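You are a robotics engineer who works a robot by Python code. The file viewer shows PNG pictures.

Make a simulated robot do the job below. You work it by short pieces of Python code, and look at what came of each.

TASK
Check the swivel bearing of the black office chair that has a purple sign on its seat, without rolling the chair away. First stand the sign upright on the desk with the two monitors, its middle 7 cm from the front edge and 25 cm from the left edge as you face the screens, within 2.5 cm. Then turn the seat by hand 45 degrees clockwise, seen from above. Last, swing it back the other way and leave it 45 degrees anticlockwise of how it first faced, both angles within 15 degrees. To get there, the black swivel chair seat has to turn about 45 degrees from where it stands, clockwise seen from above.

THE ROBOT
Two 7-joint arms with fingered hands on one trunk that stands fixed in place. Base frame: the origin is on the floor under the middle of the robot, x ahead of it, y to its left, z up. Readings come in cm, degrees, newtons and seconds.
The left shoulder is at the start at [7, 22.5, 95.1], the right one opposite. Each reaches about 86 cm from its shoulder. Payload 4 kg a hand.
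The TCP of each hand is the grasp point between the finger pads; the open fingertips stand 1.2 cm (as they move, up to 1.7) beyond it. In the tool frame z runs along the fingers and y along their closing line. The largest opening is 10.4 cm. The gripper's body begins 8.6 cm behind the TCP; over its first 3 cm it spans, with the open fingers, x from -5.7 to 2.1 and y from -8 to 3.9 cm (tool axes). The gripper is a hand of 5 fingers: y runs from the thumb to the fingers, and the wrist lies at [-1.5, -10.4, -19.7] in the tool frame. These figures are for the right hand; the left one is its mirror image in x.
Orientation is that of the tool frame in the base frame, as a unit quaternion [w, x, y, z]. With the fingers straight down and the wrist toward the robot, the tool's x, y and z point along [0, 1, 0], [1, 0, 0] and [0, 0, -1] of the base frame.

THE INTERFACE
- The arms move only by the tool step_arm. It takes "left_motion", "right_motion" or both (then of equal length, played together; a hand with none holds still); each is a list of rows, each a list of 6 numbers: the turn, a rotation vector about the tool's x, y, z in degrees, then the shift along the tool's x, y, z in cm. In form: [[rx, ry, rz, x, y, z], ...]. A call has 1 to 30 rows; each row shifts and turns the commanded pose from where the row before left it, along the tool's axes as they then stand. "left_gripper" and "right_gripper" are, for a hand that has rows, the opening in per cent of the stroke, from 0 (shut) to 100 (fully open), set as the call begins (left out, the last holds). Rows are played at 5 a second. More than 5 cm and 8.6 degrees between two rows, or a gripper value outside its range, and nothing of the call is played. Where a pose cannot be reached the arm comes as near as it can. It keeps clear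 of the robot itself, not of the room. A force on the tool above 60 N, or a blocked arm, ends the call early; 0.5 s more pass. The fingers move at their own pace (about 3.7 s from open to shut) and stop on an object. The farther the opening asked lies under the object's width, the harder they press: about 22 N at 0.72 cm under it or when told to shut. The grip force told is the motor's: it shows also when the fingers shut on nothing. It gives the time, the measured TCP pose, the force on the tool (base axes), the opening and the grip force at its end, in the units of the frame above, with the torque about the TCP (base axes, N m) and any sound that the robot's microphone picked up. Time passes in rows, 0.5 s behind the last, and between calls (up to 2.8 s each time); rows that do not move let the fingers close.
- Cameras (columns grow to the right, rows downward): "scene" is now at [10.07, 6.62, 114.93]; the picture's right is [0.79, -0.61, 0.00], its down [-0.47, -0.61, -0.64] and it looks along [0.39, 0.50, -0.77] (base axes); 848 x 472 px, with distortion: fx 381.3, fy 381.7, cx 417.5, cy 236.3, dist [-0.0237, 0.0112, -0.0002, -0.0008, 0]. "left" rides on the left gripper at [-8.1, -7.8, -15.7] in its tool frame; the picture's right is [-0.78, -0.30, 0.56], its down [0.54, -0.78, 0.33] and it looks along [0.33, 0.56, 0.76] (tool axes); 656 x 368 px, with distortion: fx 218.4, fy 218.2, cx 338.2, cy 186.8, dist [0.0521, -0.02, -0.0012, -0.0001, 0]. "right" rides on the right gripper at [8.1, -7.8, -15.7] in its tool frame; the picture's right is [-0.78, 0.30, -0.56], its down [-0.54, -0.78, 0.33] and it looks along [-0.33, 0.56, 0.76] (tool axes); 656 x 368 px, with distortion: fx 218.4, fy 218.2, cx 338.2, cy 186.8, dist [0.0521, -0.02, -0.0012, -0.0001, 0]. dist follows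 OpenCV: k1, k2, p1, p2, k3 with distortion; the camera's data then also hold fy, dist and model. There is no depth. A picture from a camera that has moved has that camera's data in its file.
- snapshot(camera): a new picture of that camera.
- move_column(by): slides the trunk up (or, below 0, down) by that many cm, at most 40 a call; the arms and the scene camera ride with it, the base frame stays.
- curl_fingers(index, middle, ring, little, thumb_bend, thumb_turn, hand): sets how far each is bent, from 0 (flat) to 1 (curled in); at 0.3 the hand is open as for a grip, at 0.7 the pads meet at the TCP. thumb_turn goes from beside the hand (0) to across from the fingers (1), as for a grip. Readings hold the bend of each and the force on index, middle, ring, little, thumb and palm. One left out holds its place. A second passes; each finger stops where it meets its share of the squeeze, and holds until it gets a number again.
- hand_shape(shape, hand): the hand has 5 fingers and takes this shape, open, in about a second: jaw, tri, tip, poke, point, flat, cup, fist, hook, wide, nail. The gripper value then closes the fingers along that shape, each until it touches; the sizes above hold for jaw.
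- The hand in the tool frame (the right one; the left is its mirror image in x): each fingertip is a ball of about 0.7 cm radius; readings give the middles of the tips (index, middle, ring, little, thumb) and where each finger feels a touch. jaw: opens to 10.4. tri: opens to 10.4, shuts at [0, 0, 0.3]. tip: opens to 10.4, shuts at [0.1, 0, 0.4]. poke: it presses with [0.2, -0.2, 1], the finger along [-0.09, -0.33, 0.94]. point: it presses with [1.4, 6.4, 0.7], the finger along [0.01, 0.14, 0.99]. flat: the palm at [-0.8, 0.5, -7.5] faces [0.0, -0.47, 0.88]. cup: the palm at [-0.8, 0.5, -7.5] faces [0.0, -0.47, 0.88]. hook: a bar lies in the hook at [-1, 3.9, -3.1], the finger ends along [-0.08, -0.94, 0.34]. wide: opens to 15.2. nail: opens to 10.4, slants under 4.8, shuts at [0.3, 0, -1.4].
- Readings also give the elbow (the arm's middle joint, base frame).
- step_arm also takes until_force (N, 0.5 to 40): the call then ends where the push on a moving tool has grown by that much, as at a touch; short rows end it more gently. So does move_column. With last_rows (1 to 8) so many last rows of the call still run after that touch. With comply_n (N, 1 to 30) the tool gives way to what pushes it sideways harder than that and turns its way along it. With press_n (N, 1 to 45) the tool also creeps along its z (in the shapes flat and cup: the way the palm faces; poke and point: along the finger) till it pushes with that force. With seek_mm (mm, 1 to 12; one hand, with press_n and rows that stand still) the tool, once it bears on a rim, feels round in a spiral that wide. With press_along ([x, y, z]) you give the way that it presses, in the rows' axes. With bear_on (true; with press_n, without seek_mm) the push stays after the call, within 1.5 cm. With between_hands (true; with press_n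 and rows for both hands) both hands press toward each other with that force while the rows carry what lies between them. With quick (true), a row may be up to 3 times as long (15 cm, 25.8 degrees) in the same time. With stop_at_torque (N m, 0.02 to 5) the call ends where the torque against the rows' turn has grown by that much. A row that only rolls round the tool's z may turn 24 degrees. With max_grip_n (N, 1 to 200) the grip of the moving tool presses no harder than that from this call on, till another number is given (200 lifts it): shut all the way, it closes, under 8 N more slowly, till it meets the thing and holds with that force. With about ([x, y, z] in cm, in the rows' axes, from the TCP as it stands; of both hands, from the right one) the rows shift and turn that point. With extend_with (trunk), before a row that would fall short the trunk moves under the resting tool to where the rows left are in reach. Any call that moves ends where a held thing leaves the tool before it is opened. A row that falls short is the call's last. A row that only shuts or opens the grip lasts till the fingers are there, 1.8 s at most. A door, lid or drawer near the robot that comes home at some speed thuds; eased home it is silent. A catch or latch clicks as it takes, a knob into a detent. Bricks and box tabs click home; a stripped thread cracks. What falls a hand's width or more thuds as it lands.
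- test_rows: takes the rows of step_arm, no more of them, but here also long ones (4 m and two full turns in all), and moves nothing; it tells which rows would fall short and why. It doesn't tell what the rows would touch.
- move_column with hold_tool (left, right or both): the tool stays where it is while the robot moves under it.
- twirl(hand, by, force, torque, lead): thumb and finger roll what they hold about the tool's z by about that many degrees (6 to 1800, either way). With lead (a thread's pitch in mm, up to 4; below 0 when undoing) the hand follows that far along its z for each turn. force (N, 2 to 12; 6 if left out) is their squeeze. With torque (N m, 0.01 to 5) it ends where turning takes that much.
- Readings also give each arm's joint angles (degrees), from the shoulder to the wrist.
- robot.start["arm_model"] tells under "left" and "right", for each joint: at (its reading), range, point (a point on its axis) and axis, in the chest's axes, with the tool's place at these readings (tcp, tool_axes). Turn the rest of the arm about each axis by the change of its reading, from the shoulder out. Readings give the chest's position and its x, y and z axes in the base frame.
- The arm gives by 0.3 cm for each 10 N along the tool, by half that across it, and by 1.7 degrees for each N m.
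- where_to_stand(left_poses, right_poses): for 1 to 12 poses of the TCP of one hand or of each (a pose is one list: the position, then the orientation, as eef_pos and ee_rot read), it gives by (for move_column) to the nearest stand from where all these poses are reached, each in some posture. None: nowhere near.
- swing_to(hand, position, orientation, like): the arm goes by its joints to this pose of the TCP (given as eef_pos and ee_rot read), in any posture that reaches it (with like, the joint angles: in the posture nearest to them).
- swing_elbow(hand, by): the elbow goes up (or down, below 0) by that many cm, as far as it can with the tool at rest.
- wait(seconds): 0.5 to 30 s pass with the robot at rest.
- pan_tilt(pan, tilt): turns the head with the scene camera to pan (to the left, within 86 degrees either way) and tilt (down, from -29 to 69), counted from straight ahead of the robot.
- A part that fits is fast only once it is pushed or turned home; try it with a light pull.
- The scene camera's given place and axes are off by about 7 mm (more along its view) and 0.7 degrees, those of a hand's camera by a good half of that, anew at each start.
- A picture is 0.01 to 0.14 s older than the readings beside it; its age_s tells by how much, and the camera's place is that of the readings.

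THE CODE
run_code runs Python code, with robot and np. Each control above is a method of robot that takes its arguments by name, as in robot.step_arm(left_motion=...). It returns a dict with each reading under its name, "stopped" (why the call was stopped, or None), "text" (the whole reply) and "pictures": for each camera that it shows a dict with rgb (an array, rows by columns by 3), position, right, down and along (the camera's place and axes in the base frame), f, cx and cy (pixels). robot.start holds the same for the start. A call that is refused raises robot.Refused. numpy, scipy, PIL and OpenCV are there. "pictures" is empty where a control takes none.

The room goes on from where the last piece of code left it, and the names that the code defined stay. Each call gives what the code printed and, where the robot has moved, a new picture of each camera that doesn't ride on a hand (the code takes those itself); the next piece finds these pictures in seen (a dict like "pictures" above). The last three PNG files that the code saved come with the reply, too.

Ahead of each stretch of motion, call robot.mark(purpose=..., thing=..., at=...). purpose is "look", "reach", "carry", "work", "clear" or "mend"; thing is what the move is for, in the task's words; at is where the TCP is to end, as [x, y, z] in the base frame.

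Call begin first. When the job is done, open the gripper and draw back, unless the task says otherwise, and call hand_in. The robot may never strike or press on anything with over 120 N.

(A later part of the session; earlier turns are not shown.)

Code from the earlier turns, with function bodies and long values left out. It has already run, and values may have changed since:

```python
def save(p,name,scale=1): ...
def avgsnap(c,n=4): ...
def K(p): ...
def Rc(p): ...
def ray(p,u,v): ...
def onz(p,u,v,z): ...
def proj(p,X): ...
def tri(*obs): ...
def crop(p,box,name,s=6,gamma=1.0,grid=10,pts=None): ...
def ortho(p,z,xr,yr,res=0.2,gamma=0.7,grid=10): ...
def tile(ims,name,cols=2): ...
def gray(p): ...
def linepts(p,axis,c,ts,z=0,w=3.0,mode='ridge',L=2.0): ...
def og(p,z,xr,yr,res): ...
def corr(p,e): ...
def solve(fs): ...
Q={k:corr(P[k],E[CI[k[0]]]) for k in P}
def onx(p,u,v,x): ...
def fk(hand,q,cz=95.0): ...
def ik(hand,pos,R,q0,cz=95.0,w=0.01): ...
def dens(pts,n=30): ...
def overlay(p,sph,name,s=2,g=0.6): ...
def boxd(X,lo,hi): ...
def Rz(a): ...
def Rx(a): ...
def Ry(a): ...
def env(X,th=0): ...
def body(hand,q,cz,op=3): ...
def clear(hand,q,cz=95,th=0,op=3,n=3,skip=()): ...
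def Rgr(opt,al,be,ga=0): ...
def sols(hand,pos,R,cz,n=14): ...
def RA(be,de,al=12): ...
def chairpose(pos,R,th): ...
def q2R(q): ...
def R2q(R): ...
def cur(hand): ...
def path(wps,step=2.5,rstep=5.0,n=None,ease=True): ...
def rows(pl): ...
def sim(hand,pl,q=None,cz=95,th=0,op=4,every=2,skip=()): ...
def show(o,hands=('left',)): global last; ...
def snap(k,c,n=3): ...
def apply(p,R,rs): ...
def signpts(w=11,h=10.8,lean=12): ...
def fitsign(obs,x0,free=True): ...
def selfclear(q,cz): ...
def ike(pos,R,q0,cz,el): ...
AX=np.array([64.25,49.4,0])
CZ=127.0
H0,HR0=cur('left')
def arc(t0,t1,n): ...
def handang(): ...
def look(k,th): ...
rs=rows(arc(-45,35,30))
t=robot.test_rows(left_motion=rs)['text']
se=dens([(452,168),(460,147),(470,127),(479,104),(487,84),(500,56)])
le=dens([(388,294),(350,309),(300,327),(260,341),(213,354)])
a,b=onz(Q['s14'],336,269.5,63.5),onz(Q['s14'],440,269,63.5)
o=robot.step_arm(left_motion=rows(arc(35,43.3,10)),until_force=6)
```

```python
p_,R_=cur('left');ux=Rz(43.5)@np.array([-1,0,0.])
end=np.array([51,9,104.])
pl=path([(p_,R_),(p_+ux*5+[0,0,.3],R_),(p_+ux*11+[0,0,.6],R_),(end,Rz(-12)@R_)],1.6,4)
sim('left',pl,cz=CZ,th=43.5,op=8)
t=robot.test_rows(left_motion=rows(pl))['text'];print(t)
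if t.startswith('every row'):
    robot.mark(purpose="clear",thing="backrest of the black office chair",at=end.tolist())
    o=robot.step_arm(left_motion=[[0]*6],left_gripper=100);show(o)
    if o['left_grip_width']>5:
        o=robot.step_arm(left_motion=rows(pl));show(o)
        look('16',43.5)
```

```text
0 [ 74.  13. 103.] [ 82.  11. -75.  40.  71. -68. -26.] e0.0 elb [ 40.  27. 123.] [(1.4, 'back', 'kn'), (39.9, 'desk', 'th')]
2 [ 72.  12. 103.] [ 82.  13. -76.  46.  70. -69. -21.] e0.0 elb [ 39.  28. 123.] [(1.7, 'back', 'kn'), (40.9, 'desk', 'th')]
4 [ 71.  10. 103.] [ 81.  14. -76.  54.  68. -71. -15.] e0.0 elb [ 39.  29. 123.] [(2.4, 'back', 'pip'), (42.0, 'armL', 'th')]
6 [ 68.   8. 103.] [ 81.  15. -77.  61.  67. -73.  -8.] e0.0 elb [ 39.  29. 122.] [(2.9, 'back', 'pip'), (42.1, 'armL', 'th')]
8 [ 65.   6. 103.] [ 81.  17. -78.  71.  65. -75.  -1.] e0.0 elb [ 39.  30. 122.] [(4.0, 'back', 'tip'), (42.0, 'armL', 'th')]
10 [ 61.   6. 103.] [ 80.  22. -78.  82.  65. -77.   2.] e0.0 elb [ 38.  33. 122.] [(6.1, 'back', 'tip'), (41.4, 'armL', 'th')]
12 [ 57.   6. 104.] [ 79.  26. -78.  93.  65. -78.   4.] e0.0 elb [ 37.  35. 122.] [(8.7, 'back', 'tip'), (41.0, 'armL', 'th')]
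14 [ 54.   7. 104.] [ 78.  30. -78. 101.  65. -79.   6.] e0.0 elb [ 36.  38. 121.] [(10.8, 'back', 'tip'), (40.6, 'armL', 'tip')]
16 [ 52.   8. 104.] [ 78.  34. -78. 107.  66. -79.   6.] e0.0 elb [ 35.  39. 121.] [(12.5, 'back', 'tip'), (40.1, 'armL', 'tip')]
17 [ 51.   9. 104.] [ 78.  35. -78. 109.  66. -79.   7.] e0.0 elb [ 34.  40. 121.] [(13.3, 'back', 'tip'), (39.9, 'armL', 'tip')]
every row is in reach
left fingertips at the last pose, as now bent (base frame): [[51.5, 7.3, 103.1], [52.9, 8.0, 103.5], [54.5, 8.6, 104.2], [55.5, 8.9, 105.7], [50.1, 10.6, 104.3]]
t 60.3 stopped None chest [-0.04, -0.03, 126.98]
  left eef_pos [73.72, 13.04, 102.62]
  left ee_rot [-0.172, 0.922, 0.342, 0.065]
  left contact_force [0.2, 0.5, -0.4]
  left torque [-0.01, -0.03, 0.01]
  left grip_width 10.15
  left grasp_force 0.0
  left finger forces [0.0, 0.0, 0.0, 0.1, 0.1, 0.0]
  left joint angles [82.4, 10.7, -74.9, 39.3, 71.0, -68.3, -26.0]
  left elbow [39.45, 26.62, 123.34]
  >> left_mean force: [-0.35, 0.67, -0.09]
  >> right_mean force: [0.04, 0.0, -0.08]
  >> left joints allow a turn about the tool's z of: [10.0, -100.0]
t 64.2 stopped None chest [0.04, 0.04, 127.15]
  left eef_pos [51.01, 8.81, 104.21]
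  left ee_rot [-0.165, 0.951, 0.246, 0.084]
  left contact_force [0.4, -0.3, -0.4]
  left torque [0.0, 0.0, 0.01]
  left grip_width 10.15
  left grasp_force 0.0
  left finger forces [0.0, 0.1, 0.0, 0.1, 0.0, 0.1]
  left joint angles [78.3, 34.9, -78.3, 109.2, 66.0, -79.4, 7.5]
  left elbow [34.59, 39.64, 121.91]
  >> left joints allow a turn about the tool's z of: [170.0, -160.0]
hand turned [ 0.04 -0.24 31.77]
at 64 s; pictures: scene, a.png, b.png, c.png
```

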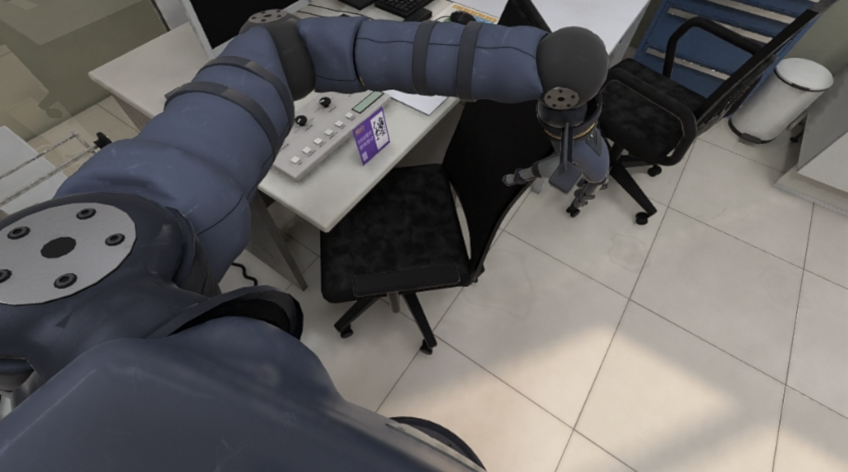

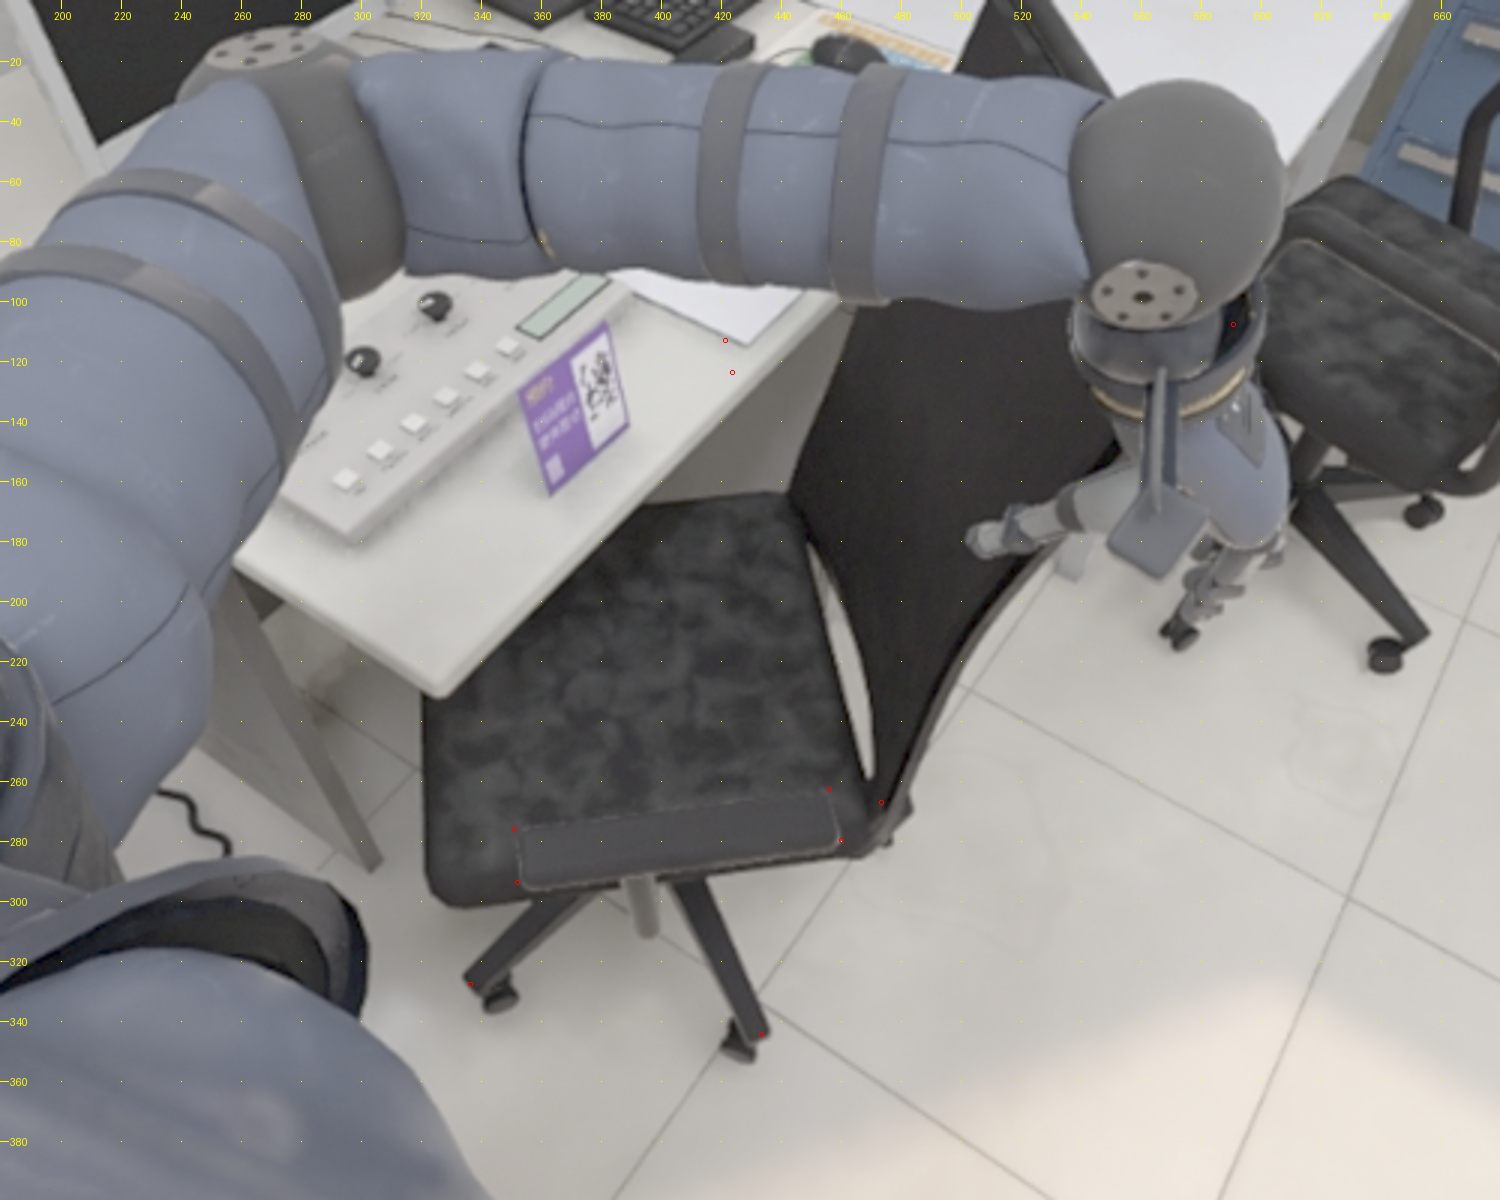

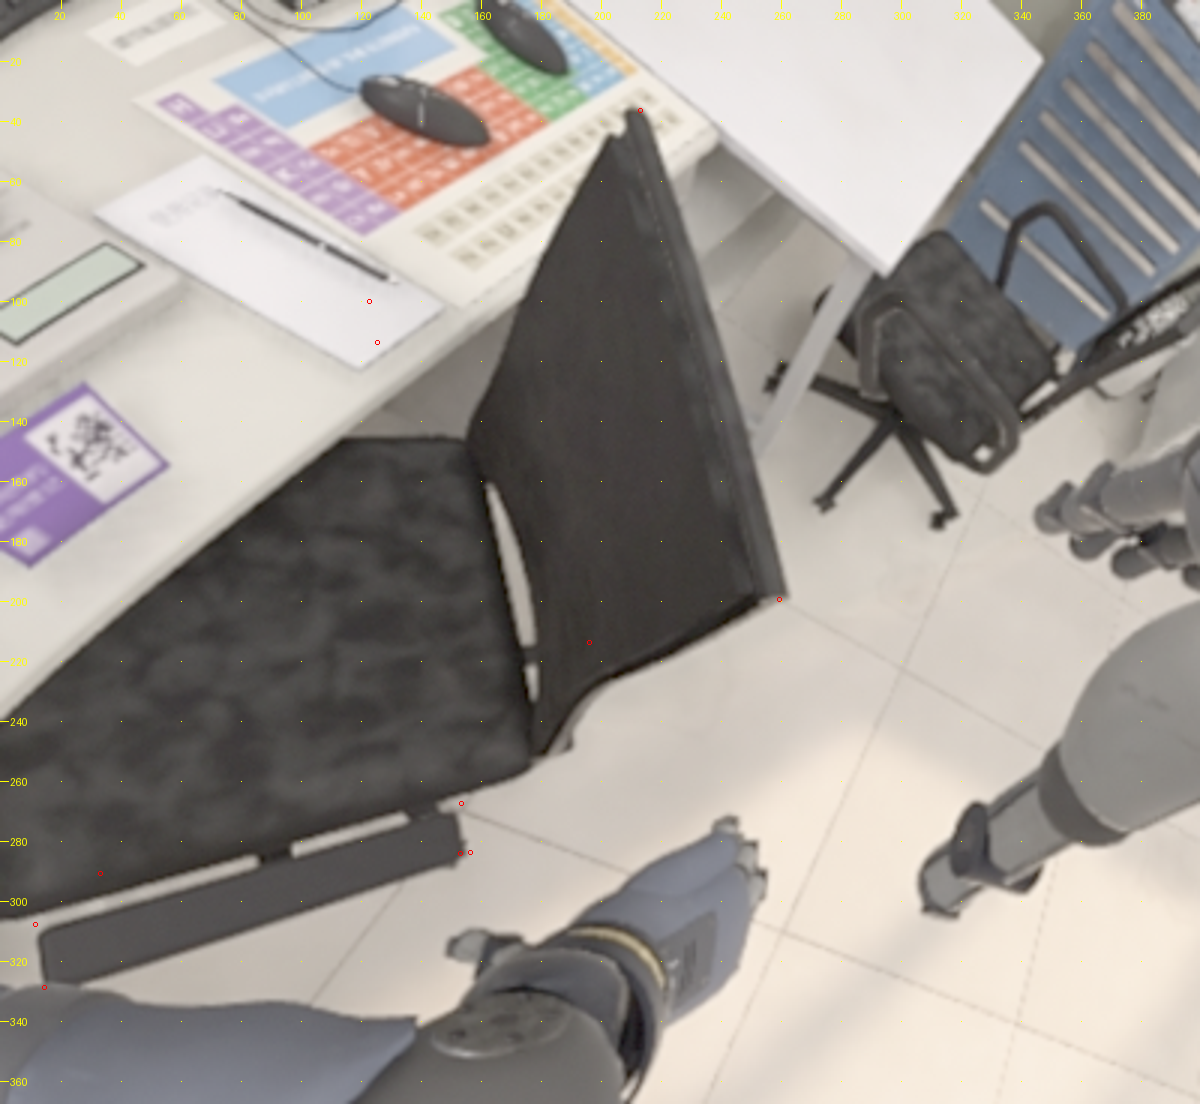

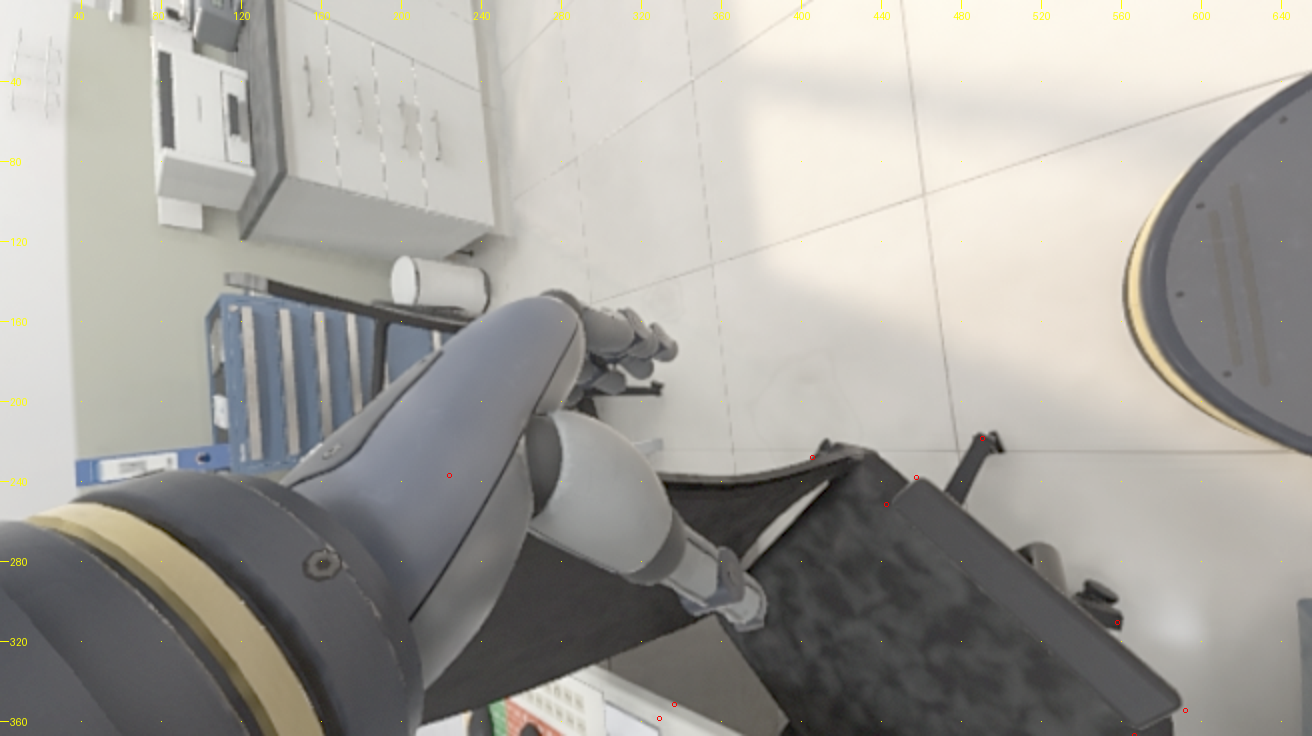

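Request:
hand_in()

```text
Handed in.
```

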